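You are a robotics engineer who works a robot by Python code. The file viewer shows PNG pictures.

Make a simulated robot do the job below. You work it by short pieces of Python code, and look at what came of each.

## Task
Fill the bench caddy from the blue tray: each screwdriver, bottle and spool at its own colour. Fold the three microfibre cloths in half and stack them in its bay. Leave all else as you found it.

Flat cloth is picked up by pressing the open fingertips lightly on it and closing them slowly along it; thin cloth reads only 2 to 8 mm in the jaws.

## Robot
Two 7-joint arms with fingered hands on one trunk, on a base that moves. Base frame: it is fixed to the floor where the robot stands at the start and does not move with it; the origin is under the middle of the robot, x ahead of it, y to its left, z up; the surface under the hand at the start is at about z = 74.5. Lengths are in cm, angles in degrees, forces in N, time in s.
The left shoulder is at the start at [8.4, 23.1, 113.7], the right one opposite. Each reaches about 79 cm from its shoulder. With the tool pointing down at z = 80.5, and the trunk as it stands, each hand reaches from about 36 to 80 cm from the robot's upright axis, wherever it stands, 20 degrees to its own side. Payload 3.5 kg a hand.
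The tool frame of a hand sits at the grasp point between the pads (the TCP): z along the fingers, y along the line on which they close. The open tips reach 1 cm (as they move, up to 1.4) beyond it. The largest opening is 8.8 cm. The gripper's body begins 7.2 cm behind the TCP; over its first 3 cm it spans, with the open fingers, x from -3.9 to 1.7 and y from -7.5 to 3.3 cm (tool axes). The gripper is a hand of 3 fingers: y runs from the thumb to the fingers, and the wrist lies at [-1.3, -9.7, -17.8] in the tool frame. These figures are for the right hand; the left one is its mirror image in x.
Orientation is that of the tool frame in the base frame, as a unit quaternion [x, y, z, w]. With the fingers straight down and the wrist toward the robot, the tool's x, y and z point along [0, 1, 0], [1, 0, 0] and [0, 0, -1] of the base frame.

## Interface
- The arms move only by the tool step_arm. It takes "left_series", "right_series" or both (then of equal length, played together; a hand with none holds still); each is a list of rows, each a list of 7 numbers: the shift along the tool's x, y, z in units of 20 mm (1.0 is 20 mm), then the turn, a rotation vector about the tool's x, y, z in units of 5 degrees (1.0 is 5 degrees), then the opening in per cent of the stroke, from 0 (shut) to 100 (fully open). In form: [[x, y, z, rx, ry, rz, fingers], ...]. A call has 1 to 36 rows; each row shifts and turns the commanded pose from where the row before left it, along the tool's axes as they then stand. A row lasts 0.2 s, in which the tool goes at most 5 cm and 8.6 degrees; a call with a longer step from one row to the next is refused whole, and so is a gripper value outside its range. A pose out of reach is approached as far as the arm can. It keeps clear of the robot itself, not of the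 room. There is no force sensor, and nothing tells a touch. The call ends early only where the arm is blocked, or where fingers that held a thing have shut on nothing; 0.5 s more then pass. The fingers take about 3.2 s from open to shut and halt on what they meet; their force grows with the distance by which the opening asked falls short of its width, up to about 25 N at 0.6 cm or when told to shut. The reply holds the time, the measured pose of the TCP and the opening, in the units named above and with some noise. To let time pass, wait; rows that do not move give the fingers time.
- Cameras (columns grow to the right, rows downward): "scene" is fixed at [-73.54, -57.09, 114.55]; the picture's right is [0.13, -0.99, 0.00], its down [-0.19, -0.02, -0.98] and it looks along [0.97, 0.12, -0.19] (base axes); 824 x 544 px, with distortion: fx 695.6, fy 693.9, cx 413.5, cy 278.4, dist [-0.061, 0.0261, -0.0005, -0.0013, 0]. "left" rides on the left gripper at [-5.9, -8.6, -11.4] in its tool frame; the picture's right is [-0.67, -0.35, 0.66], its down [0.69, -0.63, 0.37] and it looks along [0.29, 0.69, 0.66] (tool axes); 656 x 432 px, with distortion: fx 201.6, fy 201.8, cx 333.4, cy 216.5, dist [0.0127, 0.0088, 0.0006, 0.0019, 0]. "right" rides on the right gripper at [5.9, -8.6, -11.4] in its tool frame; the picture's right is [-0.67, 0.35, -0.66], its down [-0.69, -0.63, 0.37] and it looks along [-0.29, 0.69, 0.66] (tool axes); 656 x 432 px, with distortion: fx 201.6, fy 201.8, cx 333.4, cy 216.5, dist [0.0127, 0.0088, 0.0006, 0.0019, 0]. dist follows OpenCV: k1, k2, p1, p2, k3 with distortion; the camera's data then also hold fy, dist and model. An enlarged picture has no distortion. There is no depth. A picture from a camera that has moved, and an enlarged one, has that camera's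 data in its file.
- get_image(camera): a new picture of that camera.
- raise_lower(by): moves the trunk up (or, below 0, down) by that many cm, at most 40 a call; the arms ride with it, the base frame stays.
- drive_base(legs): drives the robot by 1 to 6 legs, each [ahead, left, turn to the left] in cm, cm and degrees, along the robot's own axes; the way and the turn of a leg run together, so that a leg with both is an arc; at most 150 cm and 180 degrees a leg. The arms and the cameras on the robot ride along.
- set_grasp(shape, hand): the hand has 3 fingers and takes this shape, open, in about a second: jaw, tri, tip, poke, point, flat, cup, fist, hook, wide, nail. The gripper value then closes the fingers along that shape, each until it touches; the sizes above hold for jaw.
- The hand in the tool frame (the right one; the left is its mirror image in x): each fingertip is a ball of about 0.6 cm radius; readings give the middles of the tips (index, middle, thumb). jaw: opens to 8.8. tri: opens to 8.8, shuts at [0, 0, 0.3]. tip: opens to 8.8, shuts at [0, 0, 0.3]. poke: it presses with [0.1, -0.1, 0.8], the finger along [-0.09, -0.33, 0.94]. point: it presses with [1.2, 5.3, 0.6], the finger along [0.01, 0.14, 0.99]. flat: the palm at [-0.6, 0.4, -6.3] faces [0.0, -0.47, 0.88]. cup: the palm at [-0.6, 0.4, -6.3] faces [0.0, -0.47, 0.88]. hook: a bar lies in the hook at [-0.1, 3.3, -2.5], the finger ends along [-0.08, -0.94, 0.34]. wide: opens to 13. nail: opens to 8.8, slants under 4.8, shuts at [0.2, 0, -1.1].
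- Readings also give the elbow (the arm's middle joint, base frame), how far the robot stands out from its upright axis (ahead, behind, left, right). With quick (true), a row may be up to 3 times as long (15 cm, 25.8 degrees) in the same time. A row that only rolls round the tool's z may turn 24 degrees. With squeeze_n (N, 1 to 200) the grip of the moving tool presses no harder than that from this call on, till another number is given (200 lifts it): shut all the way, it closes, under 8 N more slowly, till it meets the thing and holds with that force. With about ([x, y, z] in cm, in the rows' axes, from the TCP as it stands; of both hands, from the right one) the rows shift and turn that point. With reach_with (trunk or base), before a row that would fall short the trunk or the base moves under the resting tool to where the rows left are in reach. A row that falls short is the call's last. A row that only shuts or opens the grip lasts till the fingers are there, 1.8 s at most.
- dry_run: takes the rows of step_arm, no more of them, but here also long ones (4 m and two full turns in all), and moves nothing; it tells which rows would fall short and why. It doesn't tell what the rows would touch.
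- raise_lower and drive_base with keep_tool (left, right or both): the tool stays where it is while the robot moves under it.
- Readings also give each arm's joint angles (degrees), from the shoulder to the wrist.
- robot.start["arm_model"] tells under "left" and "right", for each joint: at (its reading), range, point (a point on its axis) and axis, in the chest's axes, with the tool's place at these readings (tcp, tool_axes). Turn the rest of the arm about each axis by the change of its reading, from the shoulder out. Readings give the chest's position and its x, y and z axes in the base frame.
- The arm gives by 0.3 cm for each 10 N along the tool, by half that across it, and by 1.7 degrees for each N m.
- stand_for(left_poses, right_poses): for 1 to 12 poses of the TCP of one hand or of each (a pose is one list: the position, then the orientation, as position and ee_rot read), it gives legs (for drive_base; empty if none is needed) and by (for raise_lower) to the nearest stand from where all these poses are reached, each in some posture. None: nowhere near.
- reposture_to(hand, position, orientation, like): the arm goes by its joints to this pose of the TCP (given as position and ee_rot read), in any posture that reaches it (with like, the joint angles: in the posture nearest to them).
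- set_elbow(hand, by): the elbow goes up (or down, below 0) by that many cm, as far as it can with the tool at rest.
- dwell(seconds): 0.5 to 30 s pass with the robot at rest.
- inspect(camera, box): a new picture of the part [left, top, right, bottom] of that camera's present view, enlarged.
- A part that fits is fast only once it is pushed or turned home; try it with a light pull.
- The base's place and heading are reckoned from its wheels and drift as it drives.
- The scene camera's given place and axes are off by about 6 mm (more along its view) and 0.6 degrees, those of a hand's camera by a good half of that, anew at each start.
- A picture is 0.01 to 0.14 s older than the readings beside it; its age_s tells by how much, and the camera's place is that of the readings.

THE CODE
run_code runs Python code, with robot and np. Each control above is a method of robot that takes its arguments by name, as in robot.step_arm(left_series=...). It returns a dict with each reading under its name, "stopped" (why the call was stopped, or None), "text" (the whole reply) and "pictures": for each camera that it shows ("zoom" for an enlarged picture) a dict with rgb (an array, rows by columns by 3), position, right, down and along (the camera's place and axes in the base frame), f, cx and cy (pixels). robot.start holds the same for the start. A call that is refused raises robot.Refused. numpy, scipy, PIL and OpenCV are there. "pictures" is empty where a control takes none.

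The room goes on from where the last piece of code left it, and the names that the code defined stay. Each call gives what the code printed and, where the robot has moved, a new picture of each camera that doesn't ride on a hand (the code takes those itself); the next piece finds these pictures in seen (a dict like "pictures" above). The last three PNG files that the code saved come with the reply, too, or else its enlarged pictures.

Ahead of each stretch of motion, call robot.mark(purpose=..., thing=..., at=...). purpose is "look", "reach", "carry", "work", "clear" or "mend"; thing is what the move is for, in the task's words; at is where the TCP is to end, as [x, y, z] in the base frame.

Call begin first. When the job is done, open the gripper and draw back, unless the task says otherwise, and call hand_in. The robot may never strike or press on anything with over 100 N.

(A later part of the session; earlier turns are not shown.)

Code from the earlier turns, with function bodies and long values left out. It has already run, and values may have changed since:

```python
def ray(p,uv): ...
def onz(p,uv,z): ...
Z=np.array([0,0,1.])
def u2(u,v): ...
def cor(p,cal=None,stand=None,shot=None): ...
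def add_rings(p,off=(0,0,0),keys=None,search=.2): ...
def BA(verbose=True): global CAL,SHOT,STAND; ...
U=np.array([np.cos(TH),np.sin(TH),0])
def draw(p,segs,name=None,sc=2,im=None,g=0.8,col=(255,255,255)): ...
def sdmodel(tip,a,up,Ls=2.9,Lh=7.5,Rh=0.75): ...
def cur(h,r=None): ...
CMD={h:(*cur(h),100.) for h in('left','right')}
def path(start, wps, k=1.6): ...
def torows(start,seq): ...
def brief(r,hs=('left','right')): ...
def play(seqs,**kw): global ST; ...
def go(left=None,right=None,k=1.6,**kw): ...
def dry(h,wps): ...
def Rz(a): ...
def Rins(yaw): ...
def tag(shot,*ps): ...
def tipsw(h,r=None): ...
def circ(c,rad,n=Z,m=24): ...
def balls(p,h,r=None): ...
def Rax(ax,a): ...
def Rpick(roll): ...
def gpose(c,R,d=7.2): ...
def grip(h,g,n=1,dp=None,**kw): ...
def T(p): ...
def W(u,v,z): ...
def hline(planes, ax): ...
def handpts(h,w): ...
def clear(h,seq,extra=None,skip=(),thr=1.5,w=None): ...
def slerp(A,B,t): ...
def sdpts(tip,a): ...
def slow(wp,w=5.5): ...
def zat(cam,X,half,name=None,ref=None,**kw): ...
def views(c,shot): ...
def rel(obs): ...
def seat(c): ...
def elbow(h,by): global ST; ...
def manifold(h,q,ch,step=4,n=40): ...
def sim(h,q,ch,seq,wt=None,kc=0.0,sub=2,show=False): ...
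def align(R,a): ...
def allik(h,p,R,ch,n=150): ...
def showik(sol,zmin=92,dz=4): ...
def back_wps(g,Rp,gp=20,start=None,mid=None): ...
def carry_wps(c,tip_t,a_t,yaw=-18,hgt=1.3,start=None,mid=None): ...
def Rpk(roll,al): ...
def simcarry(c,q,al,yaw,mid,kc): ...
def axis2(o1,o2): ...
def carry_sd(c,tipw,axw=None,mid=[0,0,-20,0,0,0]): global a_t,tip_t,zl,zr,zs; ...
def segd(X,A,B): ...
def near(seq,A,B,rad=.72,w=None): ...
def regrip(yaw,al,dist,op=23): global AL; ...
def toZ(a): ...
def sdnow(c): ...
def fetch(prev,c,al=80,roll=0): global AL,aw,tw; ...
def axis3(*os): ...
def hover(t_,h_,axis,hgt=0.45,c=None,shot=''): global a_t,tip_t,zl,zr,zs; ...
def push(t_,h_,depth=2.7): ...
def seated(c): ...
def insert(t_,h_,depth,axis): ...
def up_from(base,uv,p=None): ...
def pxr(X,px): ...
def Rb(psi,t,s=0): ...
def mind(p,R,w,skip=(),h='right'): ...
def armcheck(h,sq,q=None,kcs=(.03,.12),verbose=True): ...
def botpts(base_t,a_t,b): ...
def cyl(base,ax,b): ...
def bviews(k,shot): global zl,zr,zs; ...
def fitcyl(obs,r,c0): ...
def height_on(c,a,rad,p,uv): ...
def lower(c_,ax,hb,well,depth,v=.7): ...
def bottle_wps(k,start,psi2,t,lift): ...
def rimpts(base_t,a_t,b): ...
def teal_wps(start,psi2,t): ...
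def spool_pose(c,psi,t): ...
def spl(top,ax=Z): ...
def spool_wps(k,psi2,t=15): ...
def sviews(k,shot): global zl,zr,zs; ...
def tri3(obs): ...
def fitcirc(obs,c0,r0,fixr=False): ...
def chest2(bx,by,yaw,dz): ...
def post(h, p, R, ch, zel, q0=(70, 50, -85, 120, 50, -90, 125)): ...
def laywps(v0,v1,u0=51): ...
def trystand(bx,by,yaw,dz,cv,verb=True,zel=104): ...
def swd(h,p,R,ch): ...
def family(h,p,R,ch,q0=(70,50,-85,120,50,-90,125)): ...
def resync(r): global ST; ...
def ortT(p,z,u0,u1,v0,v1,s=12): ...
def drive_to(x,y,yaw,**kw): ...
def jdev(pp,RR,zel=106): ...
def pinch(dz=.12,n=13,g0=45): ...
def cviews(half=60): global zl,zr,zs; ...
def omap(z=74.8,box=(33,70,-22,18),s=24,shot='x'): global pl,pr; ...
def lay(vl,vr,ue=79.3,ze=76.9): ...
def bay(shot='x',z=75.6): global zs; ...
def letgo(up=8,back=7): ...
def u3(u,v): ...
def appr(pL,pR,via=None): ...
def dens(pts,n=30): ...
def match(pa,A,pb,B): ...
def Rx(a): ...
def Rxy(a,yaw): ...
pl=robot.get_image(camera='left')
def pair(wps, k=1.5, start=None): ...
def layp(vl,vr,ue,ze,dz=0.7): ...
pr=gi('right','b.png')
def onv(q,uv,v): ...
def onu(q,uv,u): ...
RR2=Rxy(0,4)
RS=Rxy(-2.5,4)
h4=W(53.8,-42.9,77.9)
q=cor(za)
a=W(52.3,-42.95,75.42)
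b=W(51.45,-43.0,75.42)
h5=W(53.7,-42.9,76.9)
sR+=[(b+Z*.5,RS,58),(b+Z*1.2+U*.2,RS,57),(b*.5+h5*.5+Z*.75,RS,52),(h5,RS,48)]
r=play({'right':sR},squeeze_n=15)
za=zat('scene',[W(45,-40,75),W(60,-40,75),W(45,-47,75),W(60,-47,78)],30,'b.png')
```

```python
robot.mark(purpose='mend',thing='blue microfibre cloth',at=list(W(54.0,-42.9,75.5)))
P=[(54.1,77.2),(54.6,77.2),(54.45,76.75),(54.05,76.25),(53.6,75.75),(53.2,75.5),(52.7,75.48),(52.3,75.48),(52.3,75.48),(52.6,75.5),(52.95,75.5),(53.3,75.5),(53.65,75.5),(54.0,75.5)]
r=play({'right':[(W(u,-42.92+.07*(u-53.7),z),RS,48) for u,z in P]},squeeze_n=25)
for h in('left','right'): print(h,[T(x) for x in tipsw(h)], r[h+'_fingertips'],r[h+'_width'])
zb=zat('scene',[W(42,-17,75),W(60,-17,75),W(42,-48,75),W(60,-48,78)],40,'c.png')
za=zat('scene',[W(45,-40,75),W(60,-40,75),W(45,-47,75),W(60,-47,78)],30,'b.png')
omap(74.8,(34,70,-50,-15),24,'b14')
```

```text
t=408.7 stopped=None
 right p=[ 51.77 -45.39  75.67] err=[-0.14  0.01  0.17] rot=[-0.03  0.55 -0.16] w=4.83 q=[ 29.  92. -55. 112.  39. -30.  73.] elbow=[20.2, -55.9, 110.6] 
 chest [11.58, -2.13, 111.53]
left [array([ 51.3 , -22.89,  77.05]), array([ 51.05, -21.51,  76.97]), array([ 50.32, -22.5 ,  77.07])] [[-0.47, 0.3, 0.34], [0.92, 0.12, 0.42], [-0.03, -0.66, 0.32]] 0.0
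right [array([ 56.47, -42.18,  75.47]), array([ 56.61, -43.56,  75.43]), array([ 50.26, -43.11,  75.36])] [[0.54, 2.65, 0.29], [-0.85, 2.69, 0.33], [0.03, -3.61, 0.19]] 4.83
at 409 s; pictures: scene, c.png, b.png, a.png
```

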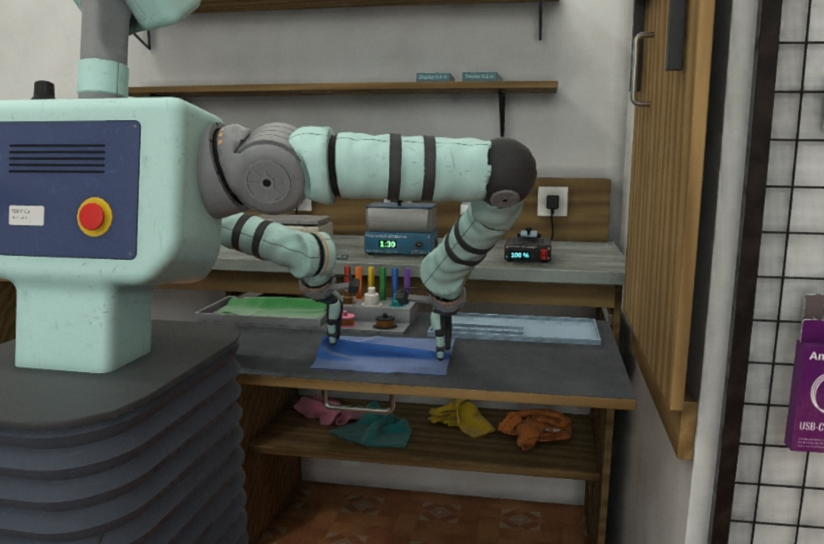

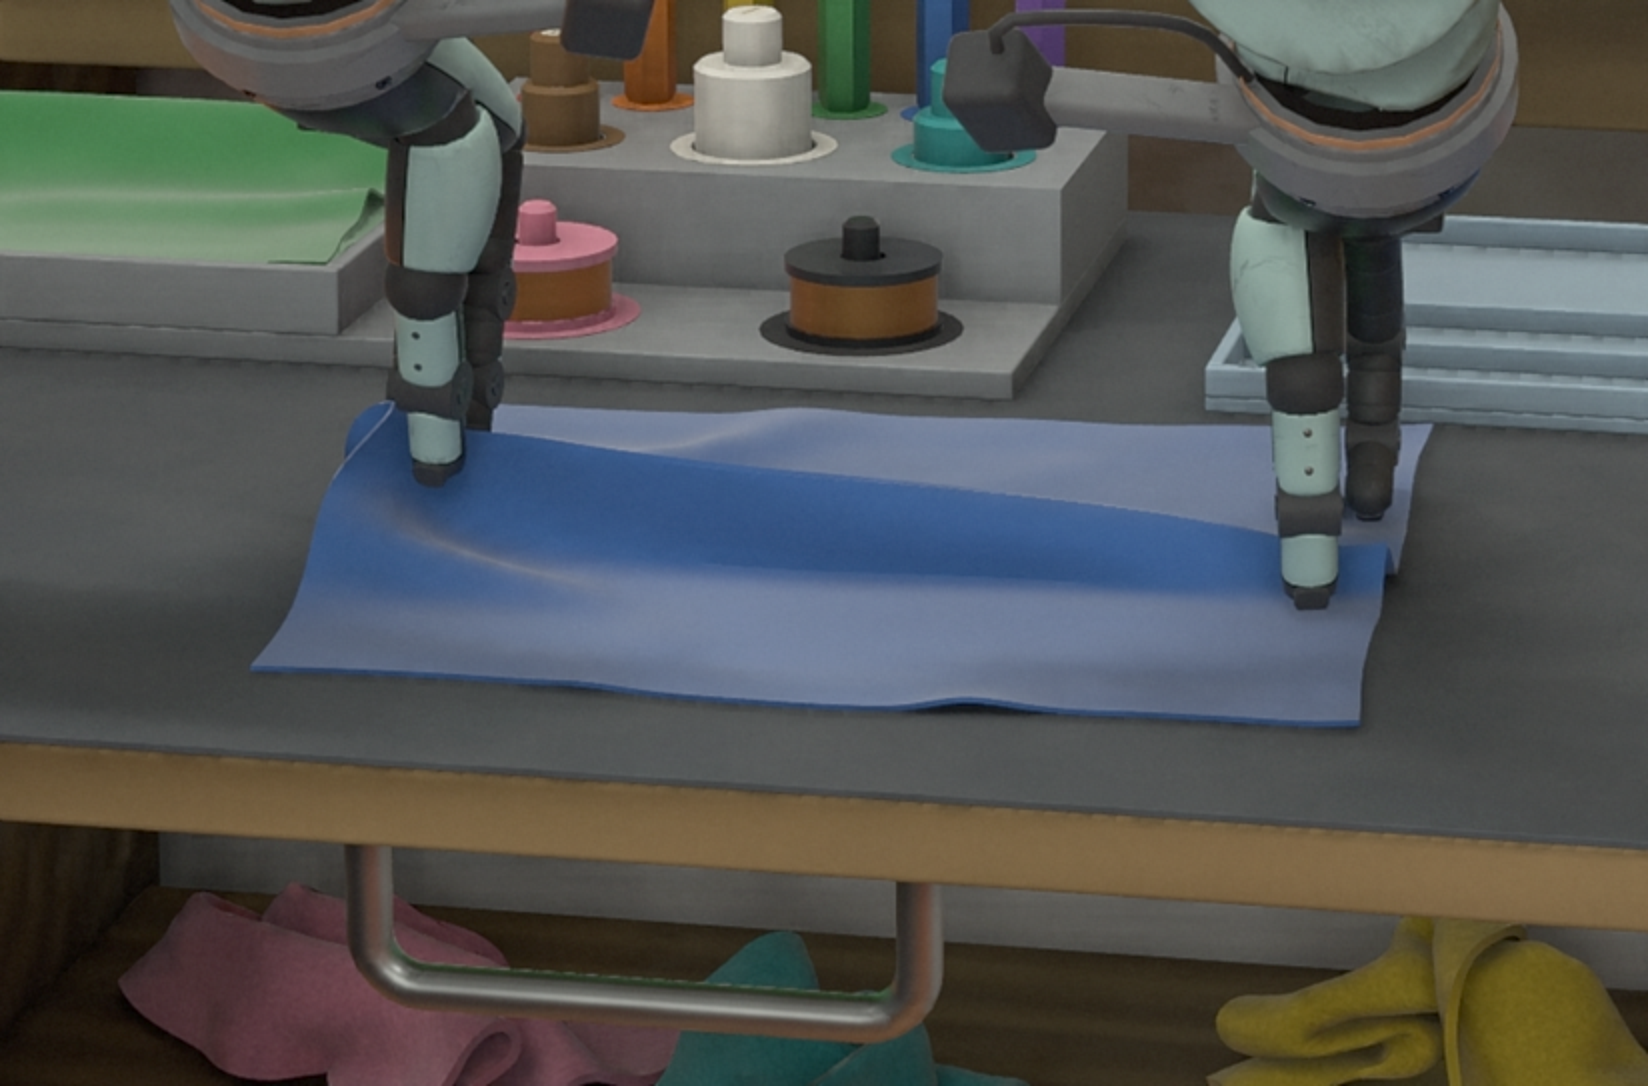

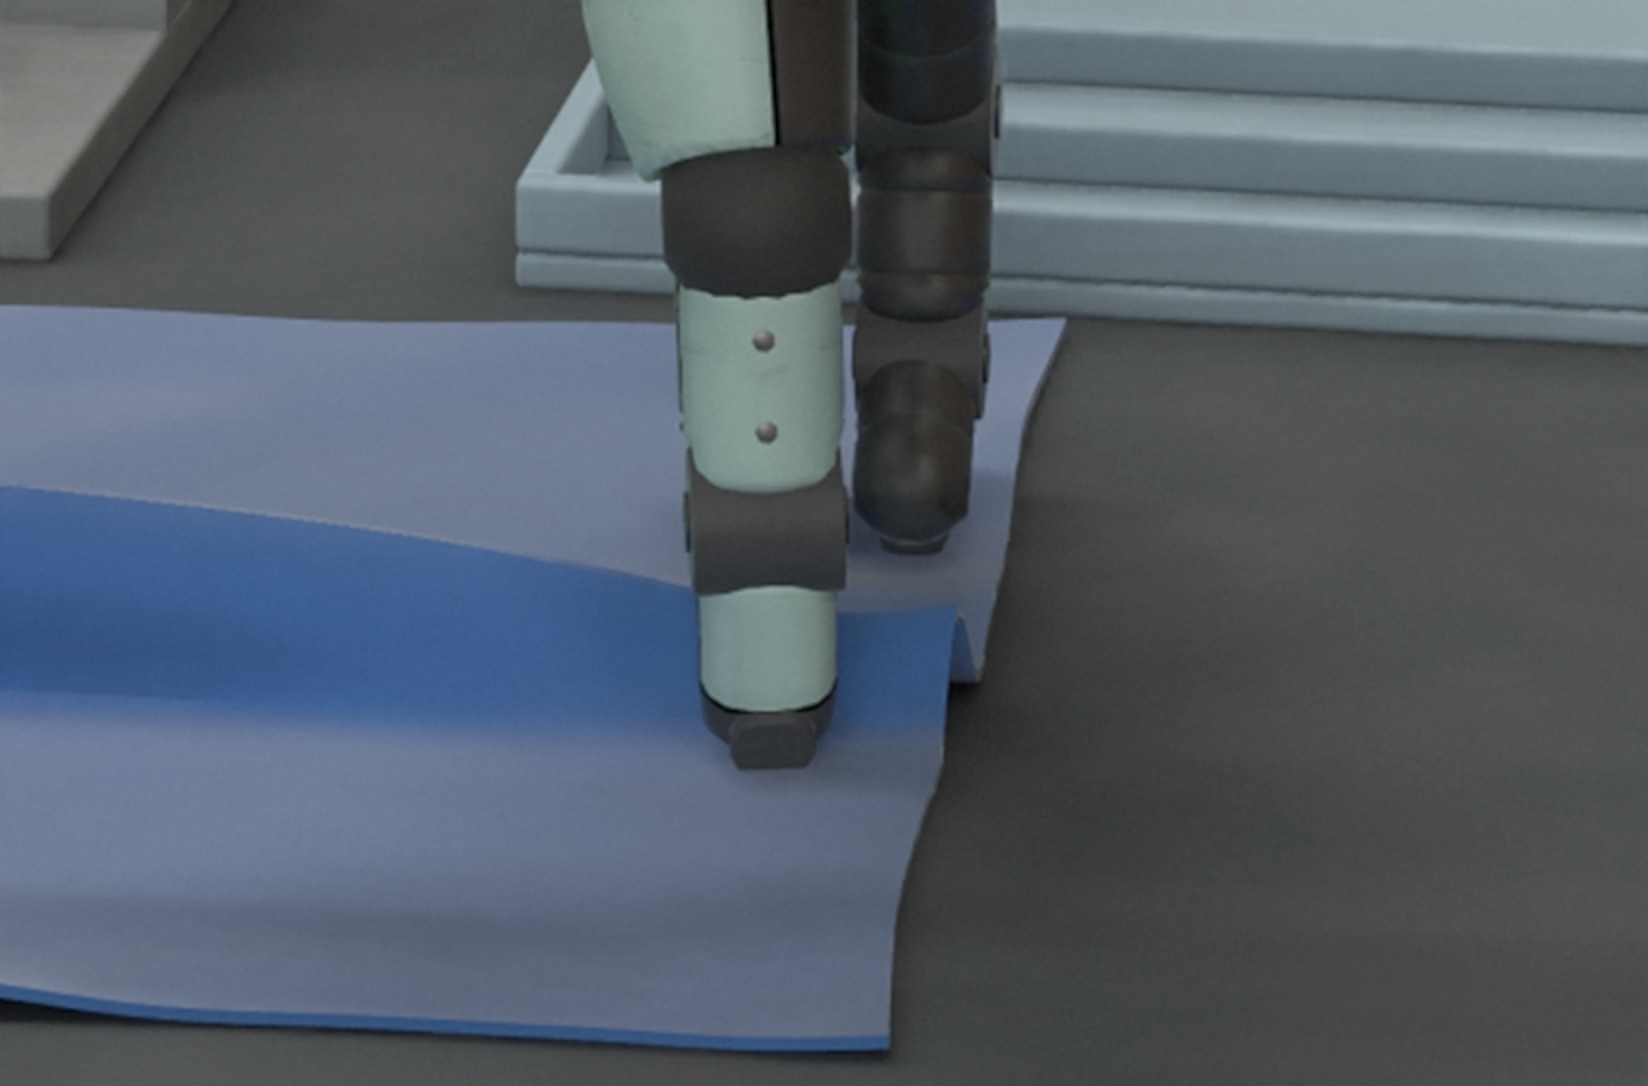

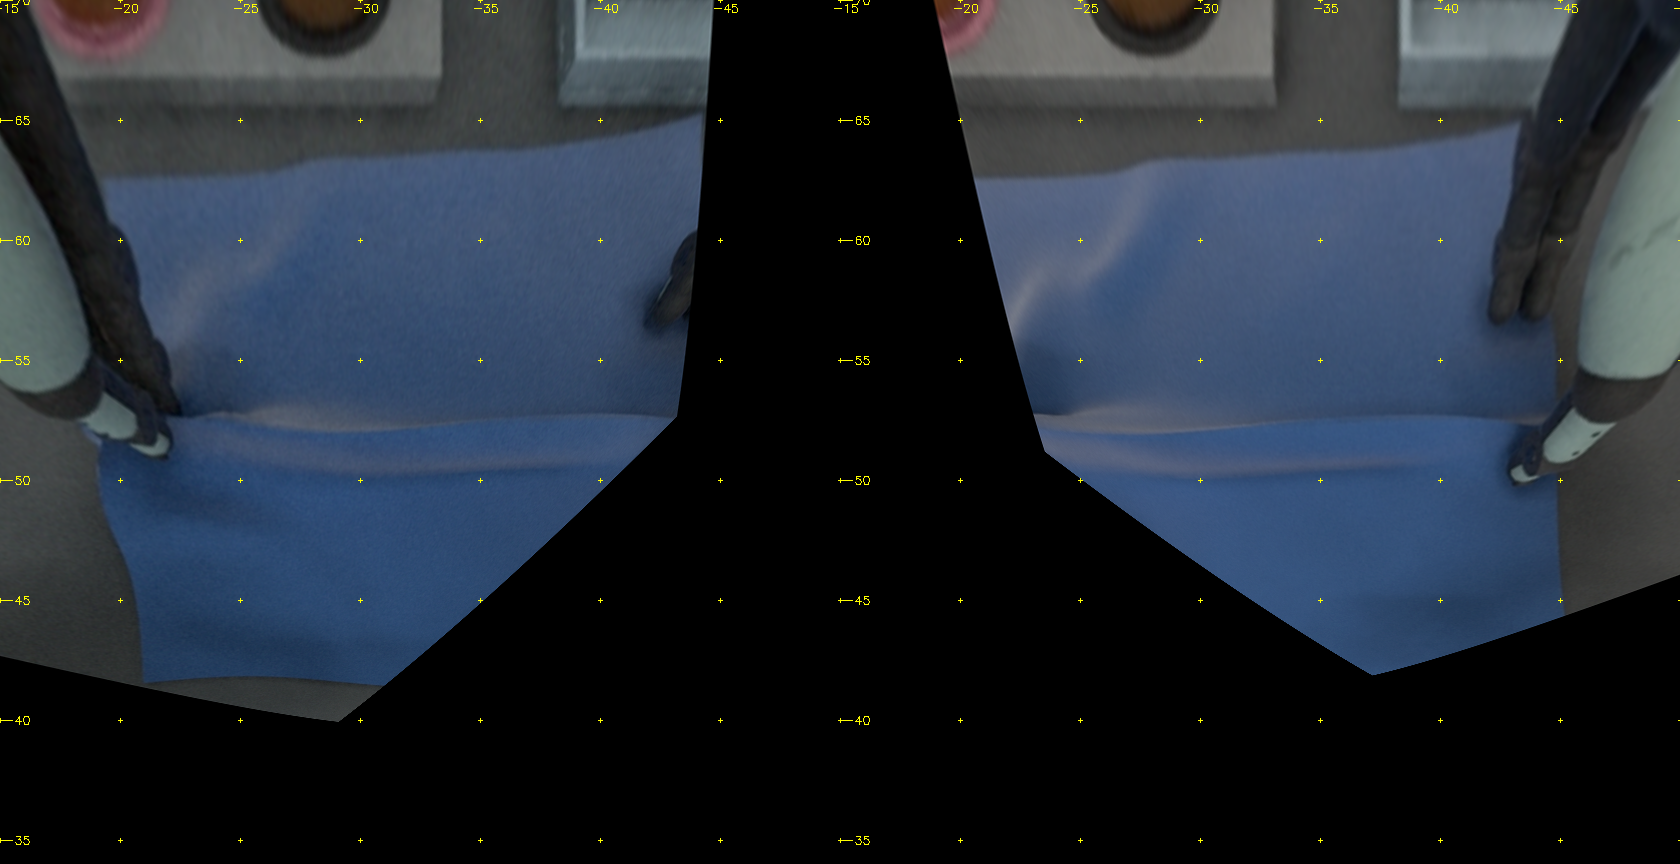

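```python
print({h:(T(CMD[h][0]),CMD[h][2]) for h in CMD} if isinstance(CMD['left'],(list,tuple)) else CMD)
```

```text
{'left': (array([ 51.  , -22.5 ,  77.36]), 0), 'right': (array([ 54. , -42.9,  75.5]), 48)}
at 409 s; pictures: none, as the robot has not moved
```

```python
print(T(tipsw('right')))
z1=zat('right',[W(46,-46,75),W(60,-46,75),W(60,-36,75),W(46,-36,77)],60,'a.png')
z2=zat('scene',[W(40,-47,75),W(66,-47,75),W(66,-18,80),W(40,-18,75)],60,'b.png')
z3=zat('left',[W(46,-46,75),W(60,-46,75),W(60,-30,75),W(46,-30,77)],50,'c.png')
```

```text
[[ 56.47 -42.18  75.47]
 [ 56.61 -43.56  75.43]
 [ 50.26 -43.11  75.36]]
Traceback (most recent call last):
  File "code197", line 4, in <module>
    z3=zat('left',[W(46,-46,75),W(60,-46,75),W(60,-30,75),W(46,-30,77)],50,'c.png')
  File "code29", line 10, in zat
    return zm(cam,[l,t,l+2*hw,t+2*hh],name,**kw)
  File "code17", line 3, in zm
    z=robot.inspect(camera=cam,box=[int(b) for b in box])['pictures']['zoom']; z['cam']=cam
      ~~~~~~~~~~~~~^^^^^^^^^^^^^^^^^^^^^^^^^^^^^^^^^^^^^^
Refused: -1448 is not a number from 0 to 656
at 409 s; pictures: a.png, b.png
```

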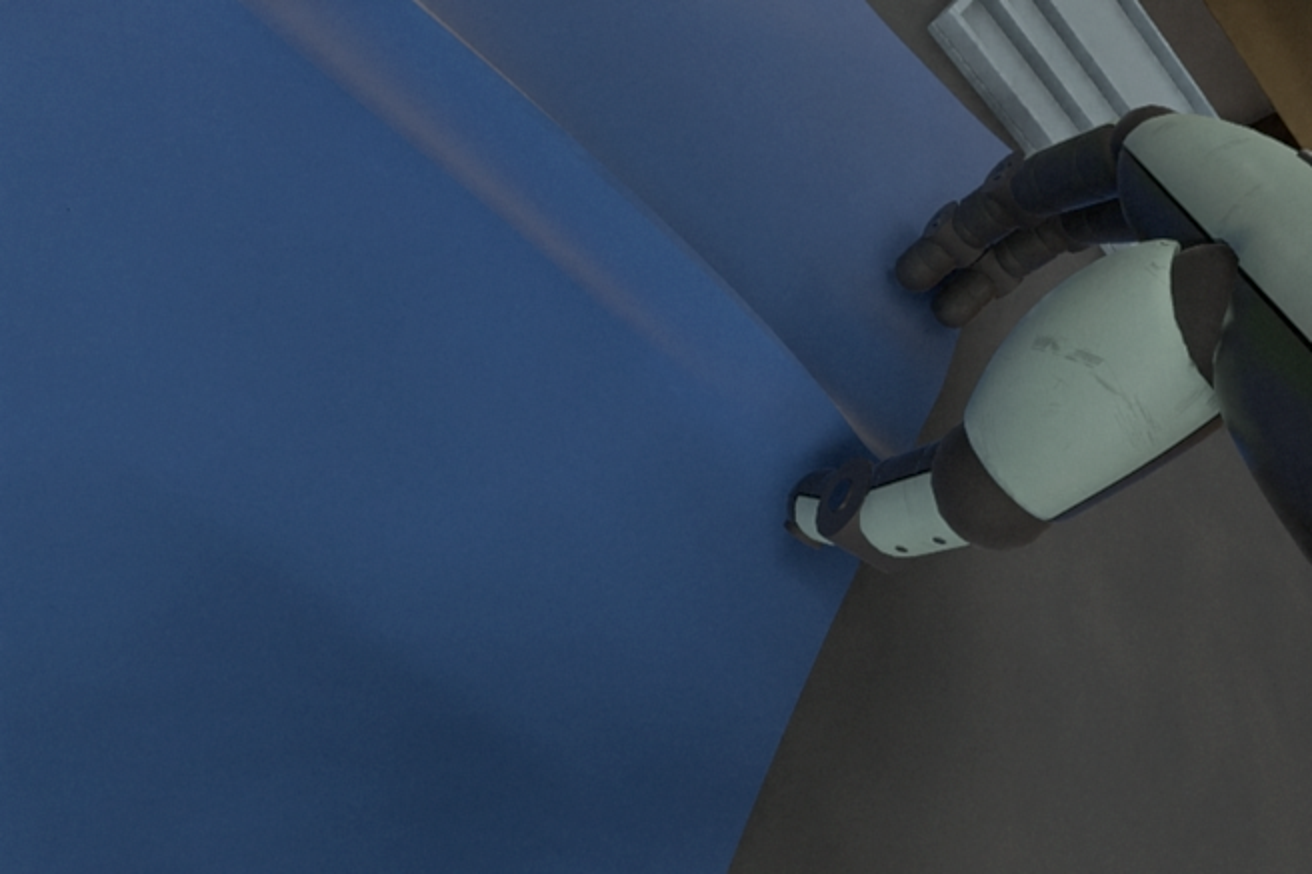

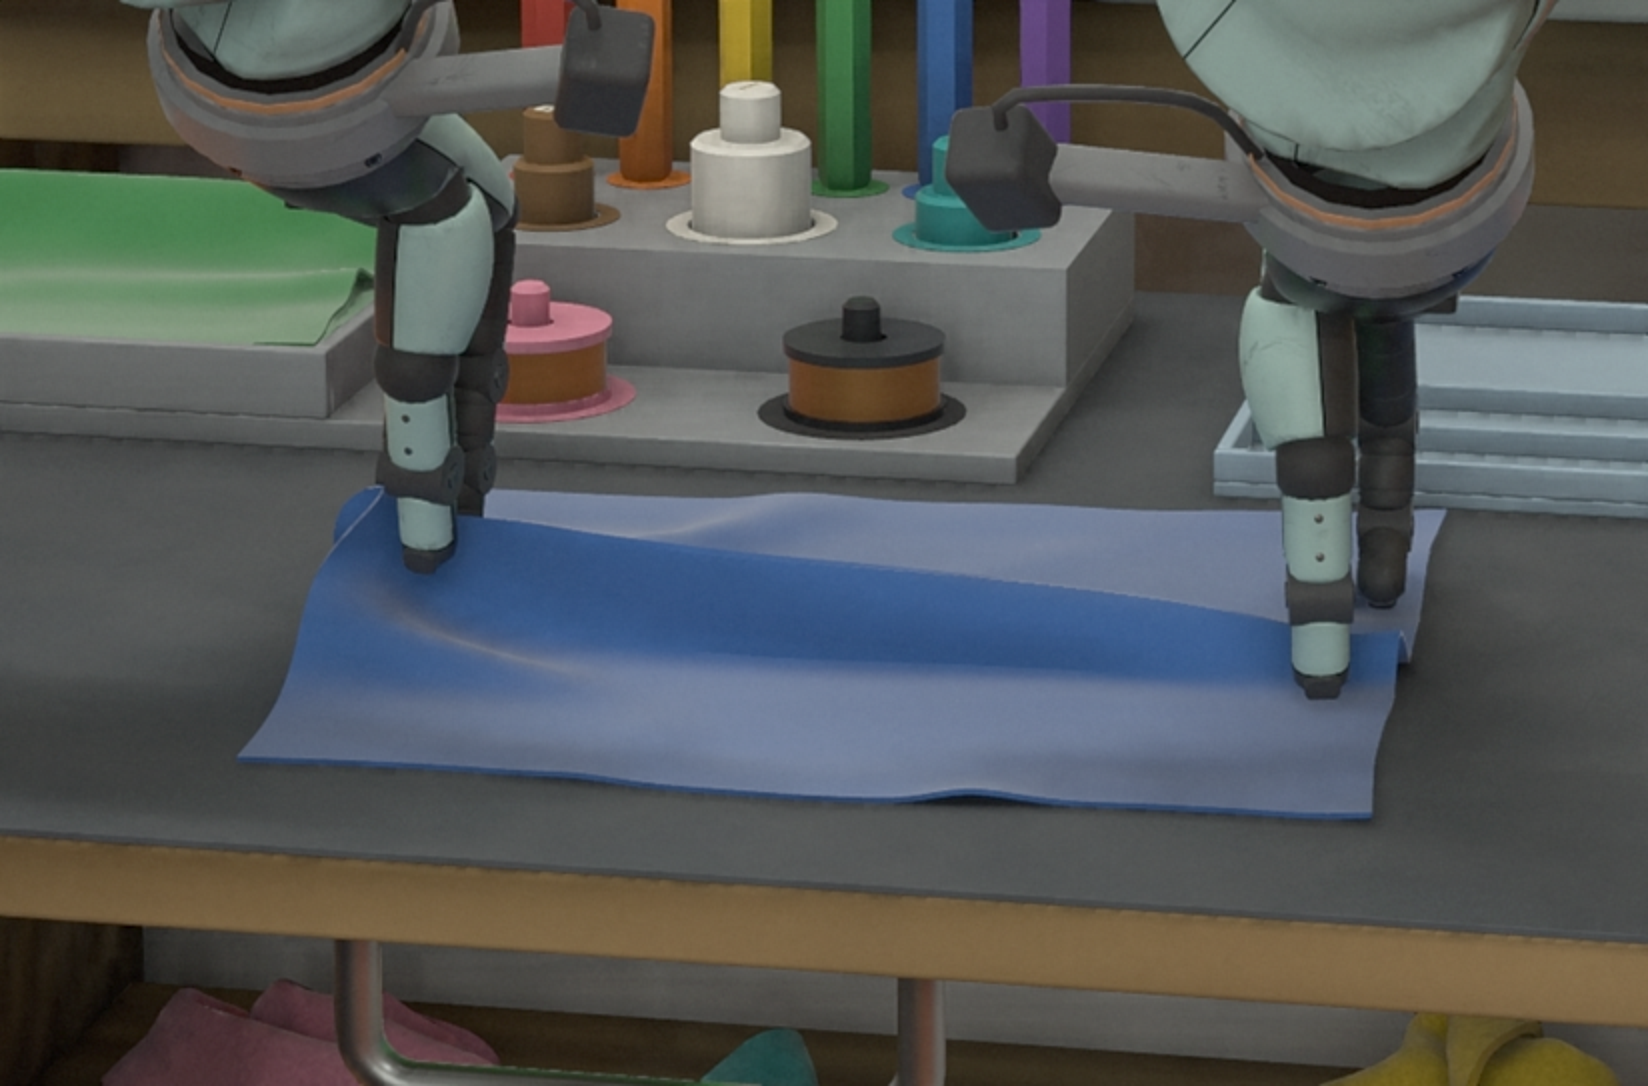

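```python
robot.mark(purpose="work",thing="blue microfibre cloth",at=[float(x) for x in W(55.7,-42.8,75.5)])
sq=path(CMD['right'],[(W(55.7,-42.8,75.5),RS,48,.35)],k=1.0)
r=play({'right':sq})
print(T(tipsw('right')))
z1=zat('right',[W(46,-46,75),W(60,-46,75),W(60,-36,75),W(46,-36,77)],60,'a.png')
z2=zat('scene',[W(46,-47,75),W(66,-47,75),W(66,-34,80),W(46,-34,75)],40,'b.png')
```

```text
STOPPED time: 409.8
left_position: [49.9, -24.85, 77.36]
left_ee_rot: [0.705, 0.71, 0.001, -0.001]
left_width: 0.0
left_shape: jaw
left_fingertips: [[-0.47, 0.3, 0.34], [0.92, 0.12, 0.42], [-0.03, -0.66, 0.32]]
left_joint angles: [89.6, -10.9, -87.9, 66.2, 71.9, -102.1, 138.3]
left_elbow: [41.8, 4.2, 103.0]
right_position: [52.21, -45.36, 75.74]
right_ee_rot: [0.7, 0.714, 0.014, 0.013]
right_width: 4.78
right_shape: jaw
right_fingertips: [[0.48, 2.74, 0.36], [-0.85, 2.69, 0.33], [-0.08, -3.35, 0.26]]
right_joint angles: [29.6, 91.9, -55.3, 111.7, 39.6, -30.4, 73.1]
right_elbow: [20.4, -55.9, 110.5]
right joints allow a turn about the tool's z of: [90.0, -10.0]
trunk travel left (down, up): [-19.4, 26.0]
robot x, y, heading: [9.02, -1.89, -2.5]
stands out: [51.0, 26.0, 32.0, 60.0]
chest position: [11.69, -2.19, 111.53]
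chest axes: [[0.9824, -0.0438, -0.1817], [0.045, 0.999, 0.0025], [0.1815, -0.0106, 0.9833]]
stopped in row 2 (right hand): the held thing left the tool; the commanded pose is now the measured one
t=409.8 stopped=stopped in row 2 (right hand): the held thing left the tool; the commanded pose is now the measured one
 right p=[ 52.21 -45.36  75.74] err=[0. 0. 0.] rot=[0. 0. 0.] w=4.78 q=[ 30.  92. -55. 112.  40. -30.  73.] elbow=[20.4, -55.9, 110.5] 
 chest [11.69, -2.19, 111.53]
[[ 57.01 -42.18  75.49]
 [ 57.05 -43.51  75.51]
 [ 50.97 -43.15  75.35]]
at 410 s; pictures: scene, a.png, b.png
```

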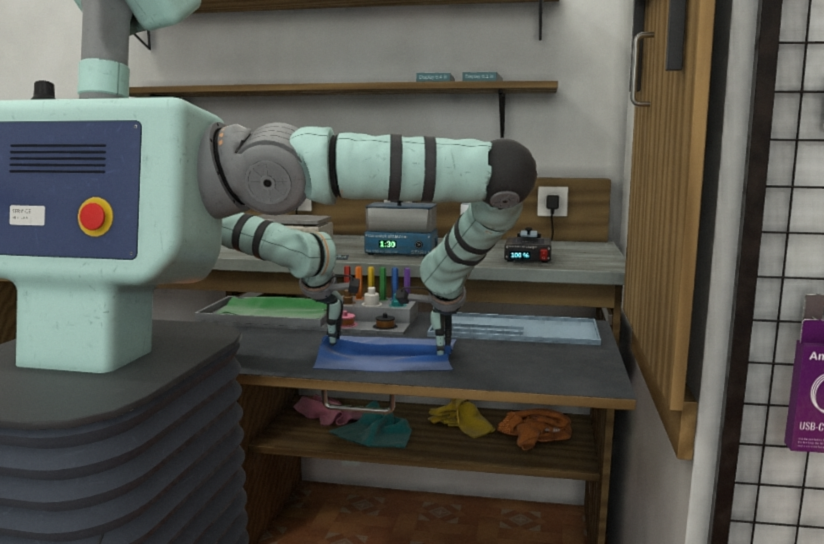

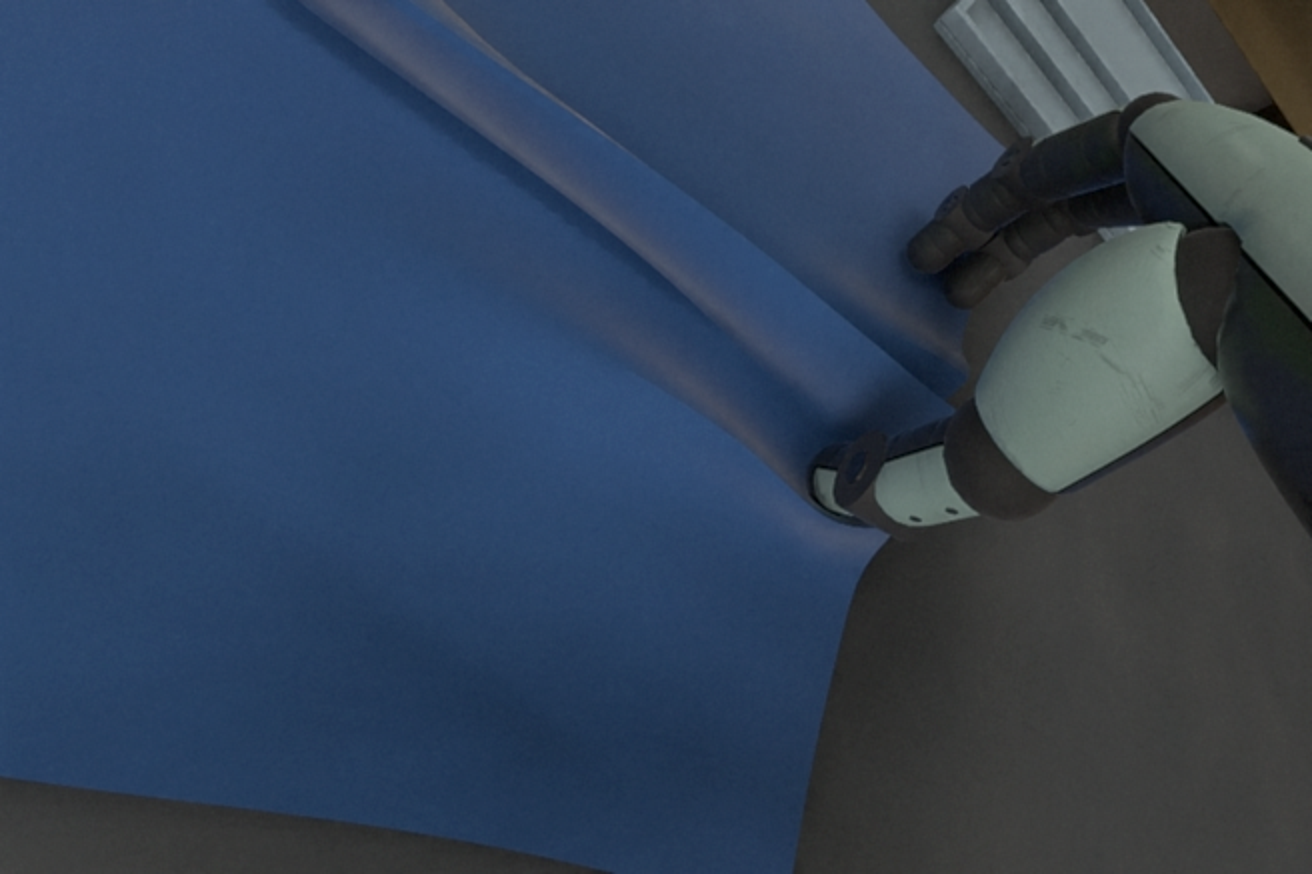

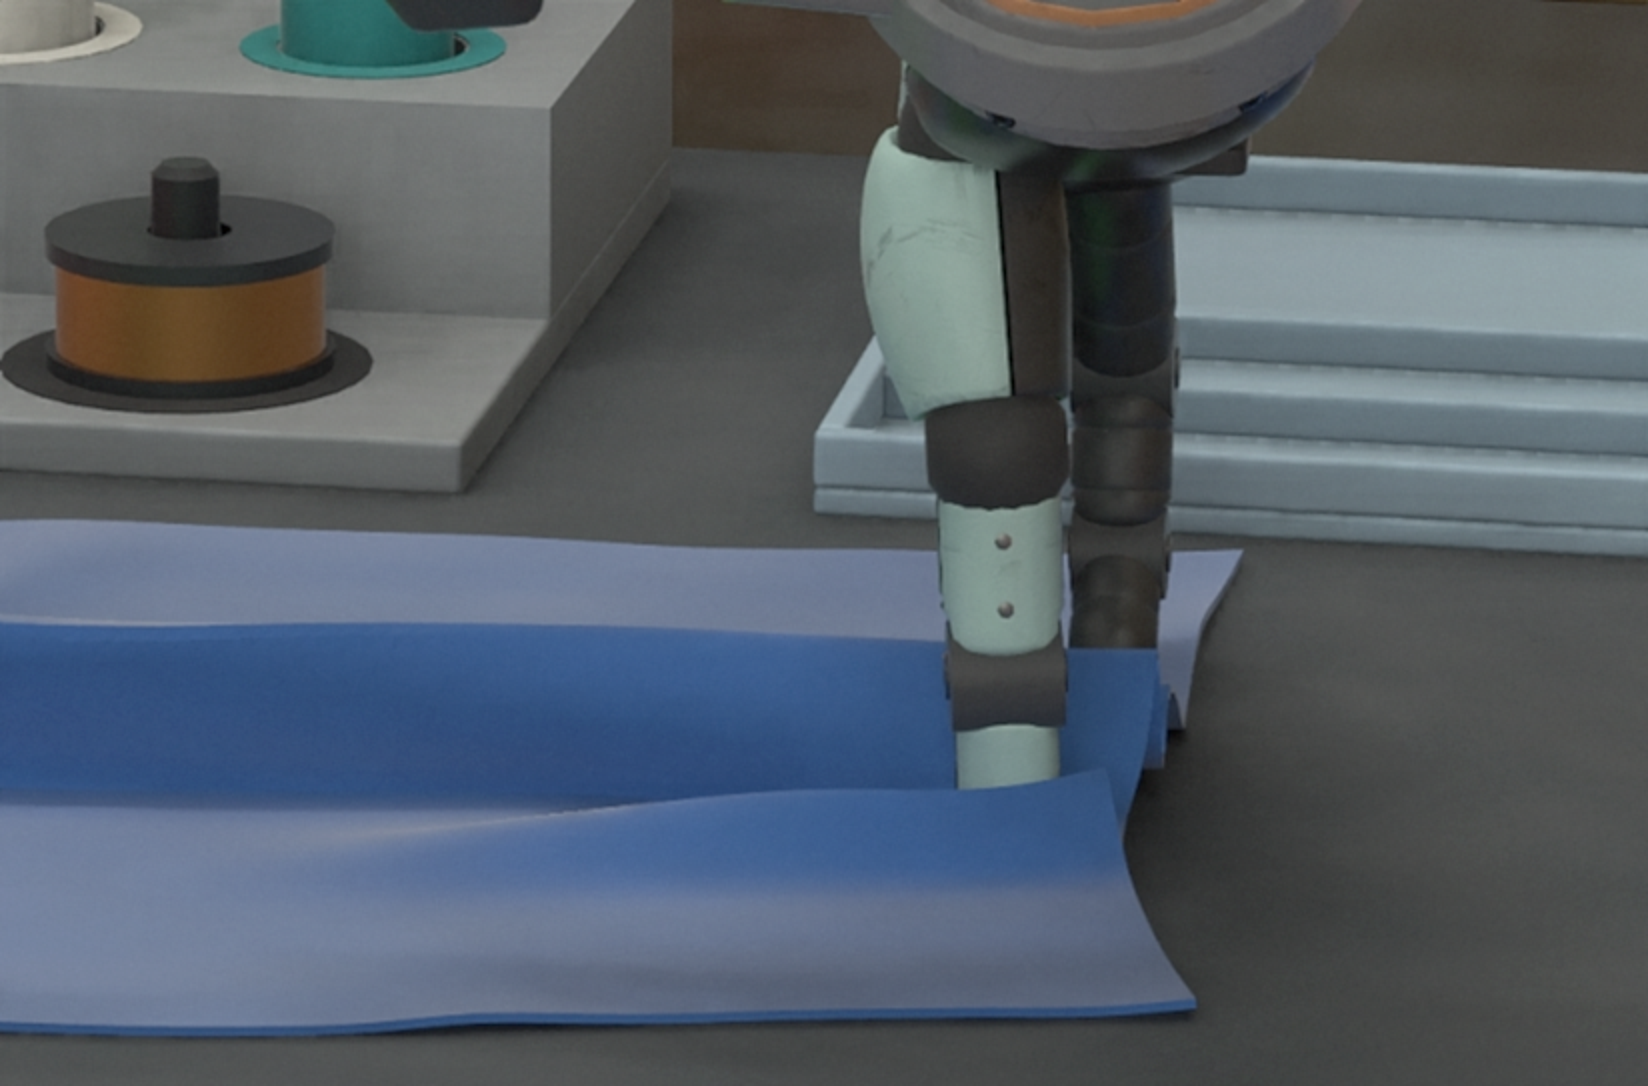

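```python
print(z2['rgb'].shape,z1['rgb'].shape)
z3=zat('right',[W(50,-46,75),W(58,-46,75),W(58,-40,75),W(50,-40,77)],35,'c.png')
omap(74.8,(38,68,-50,-16),24,'b9')
```

```text
(543, 824, 3) (437, 656, 3)
at 410 s; pictures: c.png, a.png
```

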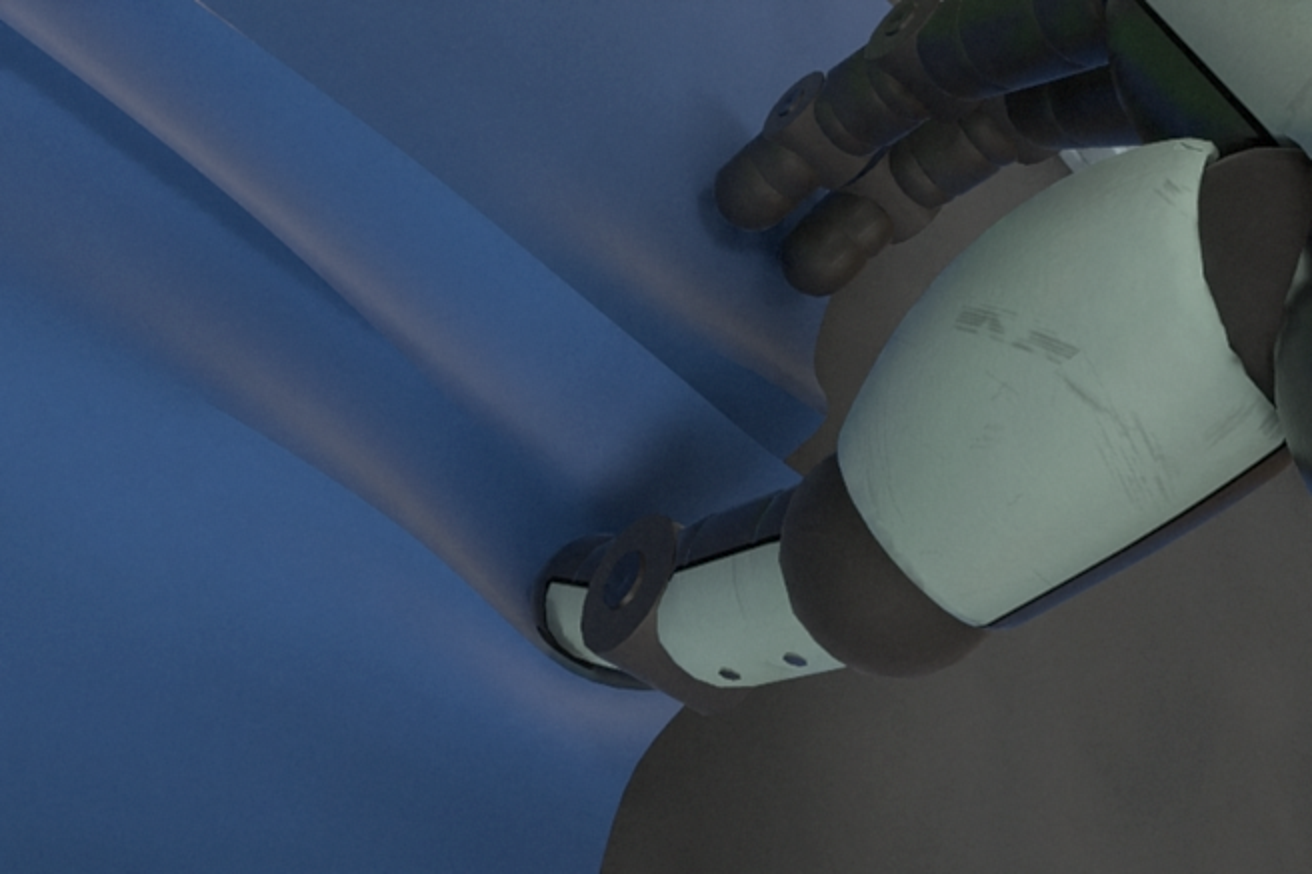

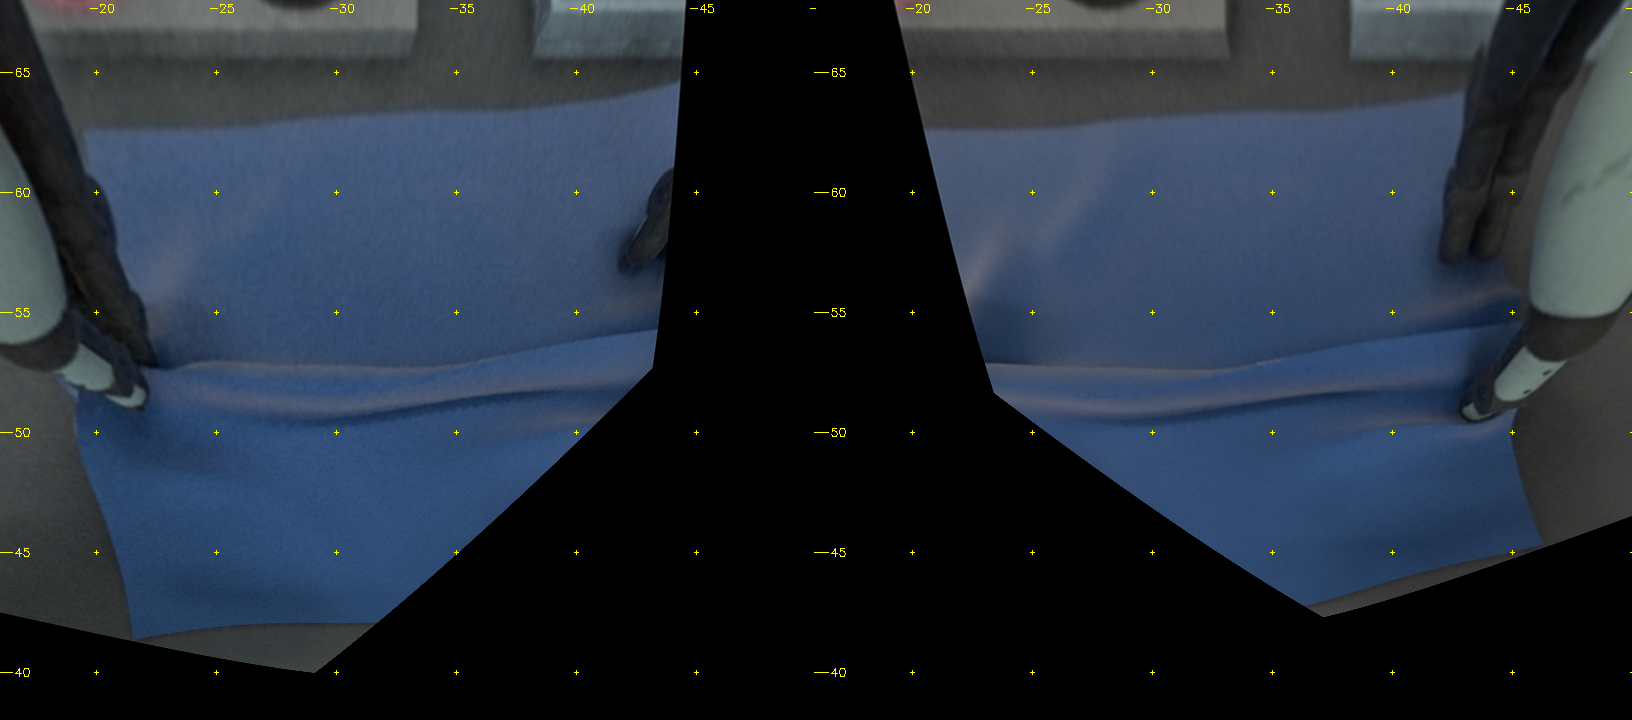

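```python
def tri2(a,ua,b,ub):
    o1,d1=ray(a,ua);o2,d2=ray(b,ub);A=np.array([d1,-d2]).T;t=np.linalg.lstsq(A,o2-o1,rcond=None)[0]
    return T((o1+d1*t[0]+o2+d2*t[1])/2),np.linalg.norm(o1+d1*t[0]-o2-d2*t[1])
zs2=cor(z2) if False else z2
for nm,px in dict(crest=(1157,650),sec=(1175,693),nearb=(1105,770),ncorner=(1195,1003),fcorner=(1243,550),valley=(1165,765),foot2=(1186,728)).items():
    print(nm,[np.round(onv(zs2,u2(*px),v),2) for v in(-44.3,-44.6)],np.round(T(onz(zs2,u2(*px),74.8)),2))
# crest silhouettes from the hand camera
for px in[(790,467),(700,392),(560,275)]:
    print([np.round(T(onz(z3,u2(*px),z)),2) for z in(76.2,76.6,77.0)])
for px in[(826,412),(740,365)]:
    print([np.round(T(onz(z3,u2(*px),z)),2) for z in(75.2,75.6,76.0)])
print([ (u,np.round(onu(zs2,u2(1157,650),u),2), np.round(onu(zs2,u2(1175,693),u+2),2)) for u in(52,53,54)])
print('thumb joint',np.round(onu(zs2,u2(1006,790),50.5),2))
```

```text
crest [array([ 63.99, -44.3 ,  74.67]), array([ 61.49, -44.6 ,  75.41])] [ 63.57 -44.35  74.8 ]
sec [array([ 66.13, -44.3 ,  73.43]), array([ 63.6, -44.6,  74.2])] [ 61.59 -44.84  74.8 ]
nearb [array([ 58.42, -44.3 ,  74.65]), array([ 56.02, -44.6 ,  75.39])] [ 57.95 -44.36  74.8 ]
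ncorner [array([ 68.96, -44.3 ,  68.02]), array([ 66.37, -44.6 ,  68.88])] [ 48.6  -46.66  74.8 ]
fcorner [array([ 74.41, -44.3 ,  73.18]), array([ 71.72, -44.6 ,  73.94])] [ 68.71 -44.94  74.8 ]
valley [array([ 65.05, -44.3 ,  72.72]), array([ 62.54, -44.6 ,  73.5 ])] [ 58.3 -45.1  74.8]
foot2 [array([ 67.49, -44.3 ,  72.53]), array([ 64.93, -44.6 ,  73.3 ])] [ 60.01 -45.18  74.8 ]
[array([ 53.61, -44.39,  76.2 ]), array([ 53.28, -44.14,  76.6 ]), array([ 52.95, -43.88,  77.  ])]
[array([ 53.42, -42.88,  76.2 ]), array([ 53.1 , -42.68,  76.6 ]), array([ 52.78, -42.48,  77.  ])]
[array([ 53.16, -40.71,  76.2 ]), array([ 52.85, -40.59,  76.6 ]), array([ 52.53, -40.48,  77.  ])]
[array([ 55.55, -45.2 ,  75.2 ]), array([ 55.18, -44.94,  75.6 ]), array([ 54.82, -44.68,  76.  ])]
[array([ 55.01, -43.69,  75.2 ]), array([ 54.66, -43.48,  75.6 ]), array([ 54.31, -43.27,  76.  ])]
[(52, array([ 52.  , -45.74,  78.22]), array([ 54.  , -45.74,  77.08])), (53, array([ 53.  , -45.62,  77.93]), array([ 55.  , -45.62,  76.78])), (54, array([ 54.  , -45.5 ,  77.63]), array([ 56.  , -45.5 ,  76.48]))]
thumb joint [ 50.5  -44.06  76.78]
at 410 s; pictures: none, as the robot has not moved
```

```python
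zs2=cor(z2)
print([ (u,np.round(onu(zs2,u2(1157,650),u),2), np.round(onu(zs2,u2(1175,693),u+2),2)) for u in(52,53,54)])
print('thumb',np.round(onu(zs2,u2(1006,790),50.5),2))
for nm,px in dict(ncorner=(1195,1003),fcorner=(1243,550),foot2=(1186,728)).items():
    print(nm,np.round(T(onz(zs2,u2(*px),74.8)),2))
print(T(CMD['right'][0]),CMD['right'][2])
```

```text
[(52, array([ 52.  , -44.73,  77.1 ]), array([ 54.  , -44.71,  75.95])), (53, array([ 53. , -44.6,  76.8]), array([ 55.  , -44.59,  75.64])), (54, array([ 54.  , -44.47,  76.5 ]), array([ 56.  , -44.46,  75.33]))]
thumb [ 50.5  -43.05  75.64]
ncorner [ 45.25 -46.1   74.8 ]
fcorner [ 64.62 -44.29  74.8 ]
foot2 [ 56.24 -44.58  74.8 ]
[ 54.29 -42.84  75.74] 48.0
at 410 s; pictures: none, as the robot has not moved
```

```python
robot.mark(purpose="reach",thing="blue microfibre cloth",at=[float(x) for x in W(53.1,-42.8,75.82)])
gs=[52,50,45,40,35,30,25,20,15,10,5,0,0,0]
sq=[]
for i,g in enumerate(gs):
    f=min(1,max(0,(50-g)/40))
    sq.append((W(54.2-1.1*f,-42.8,75.88 if i==0 else 75.82),RR2 if i>0 else Rxy(-1.2,4),g))
r=play({'right':sq},squeeze_n=10)
print(T(tipsw('right')),r['right_width'])
z3=zat('right',[W(50,-46,75),W(58,-46,75),W(58,-40,75),W(50,-40,77)],45,'a.png')
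z2=zat('scene',[W(46,-47,75),W(66,-47,75),W(66,-34,80),W(46,-34,75)],40,'b.png')
```

```text
t=413.5 stopped=None
 right p=[ 50.95 -45.29  75.79] err=[-0.07 -0.03 -0.03] rot=[-0.08 -0.08  0.  ] w=0.65 q=[ 30.  94. -56. 113.  42. -31.  72.] elbow=[20.2, -55.9, 111.3] 
 chest [11.67, -2.19, 111.53]
[[ 53.69 -42.34  75.52]
 [ 53.85 -43.73  75.5 ]
 [ 52.32 -42.84  75.67]] 0.65
at 414 s; pictures: scene, a.png, b.png
```

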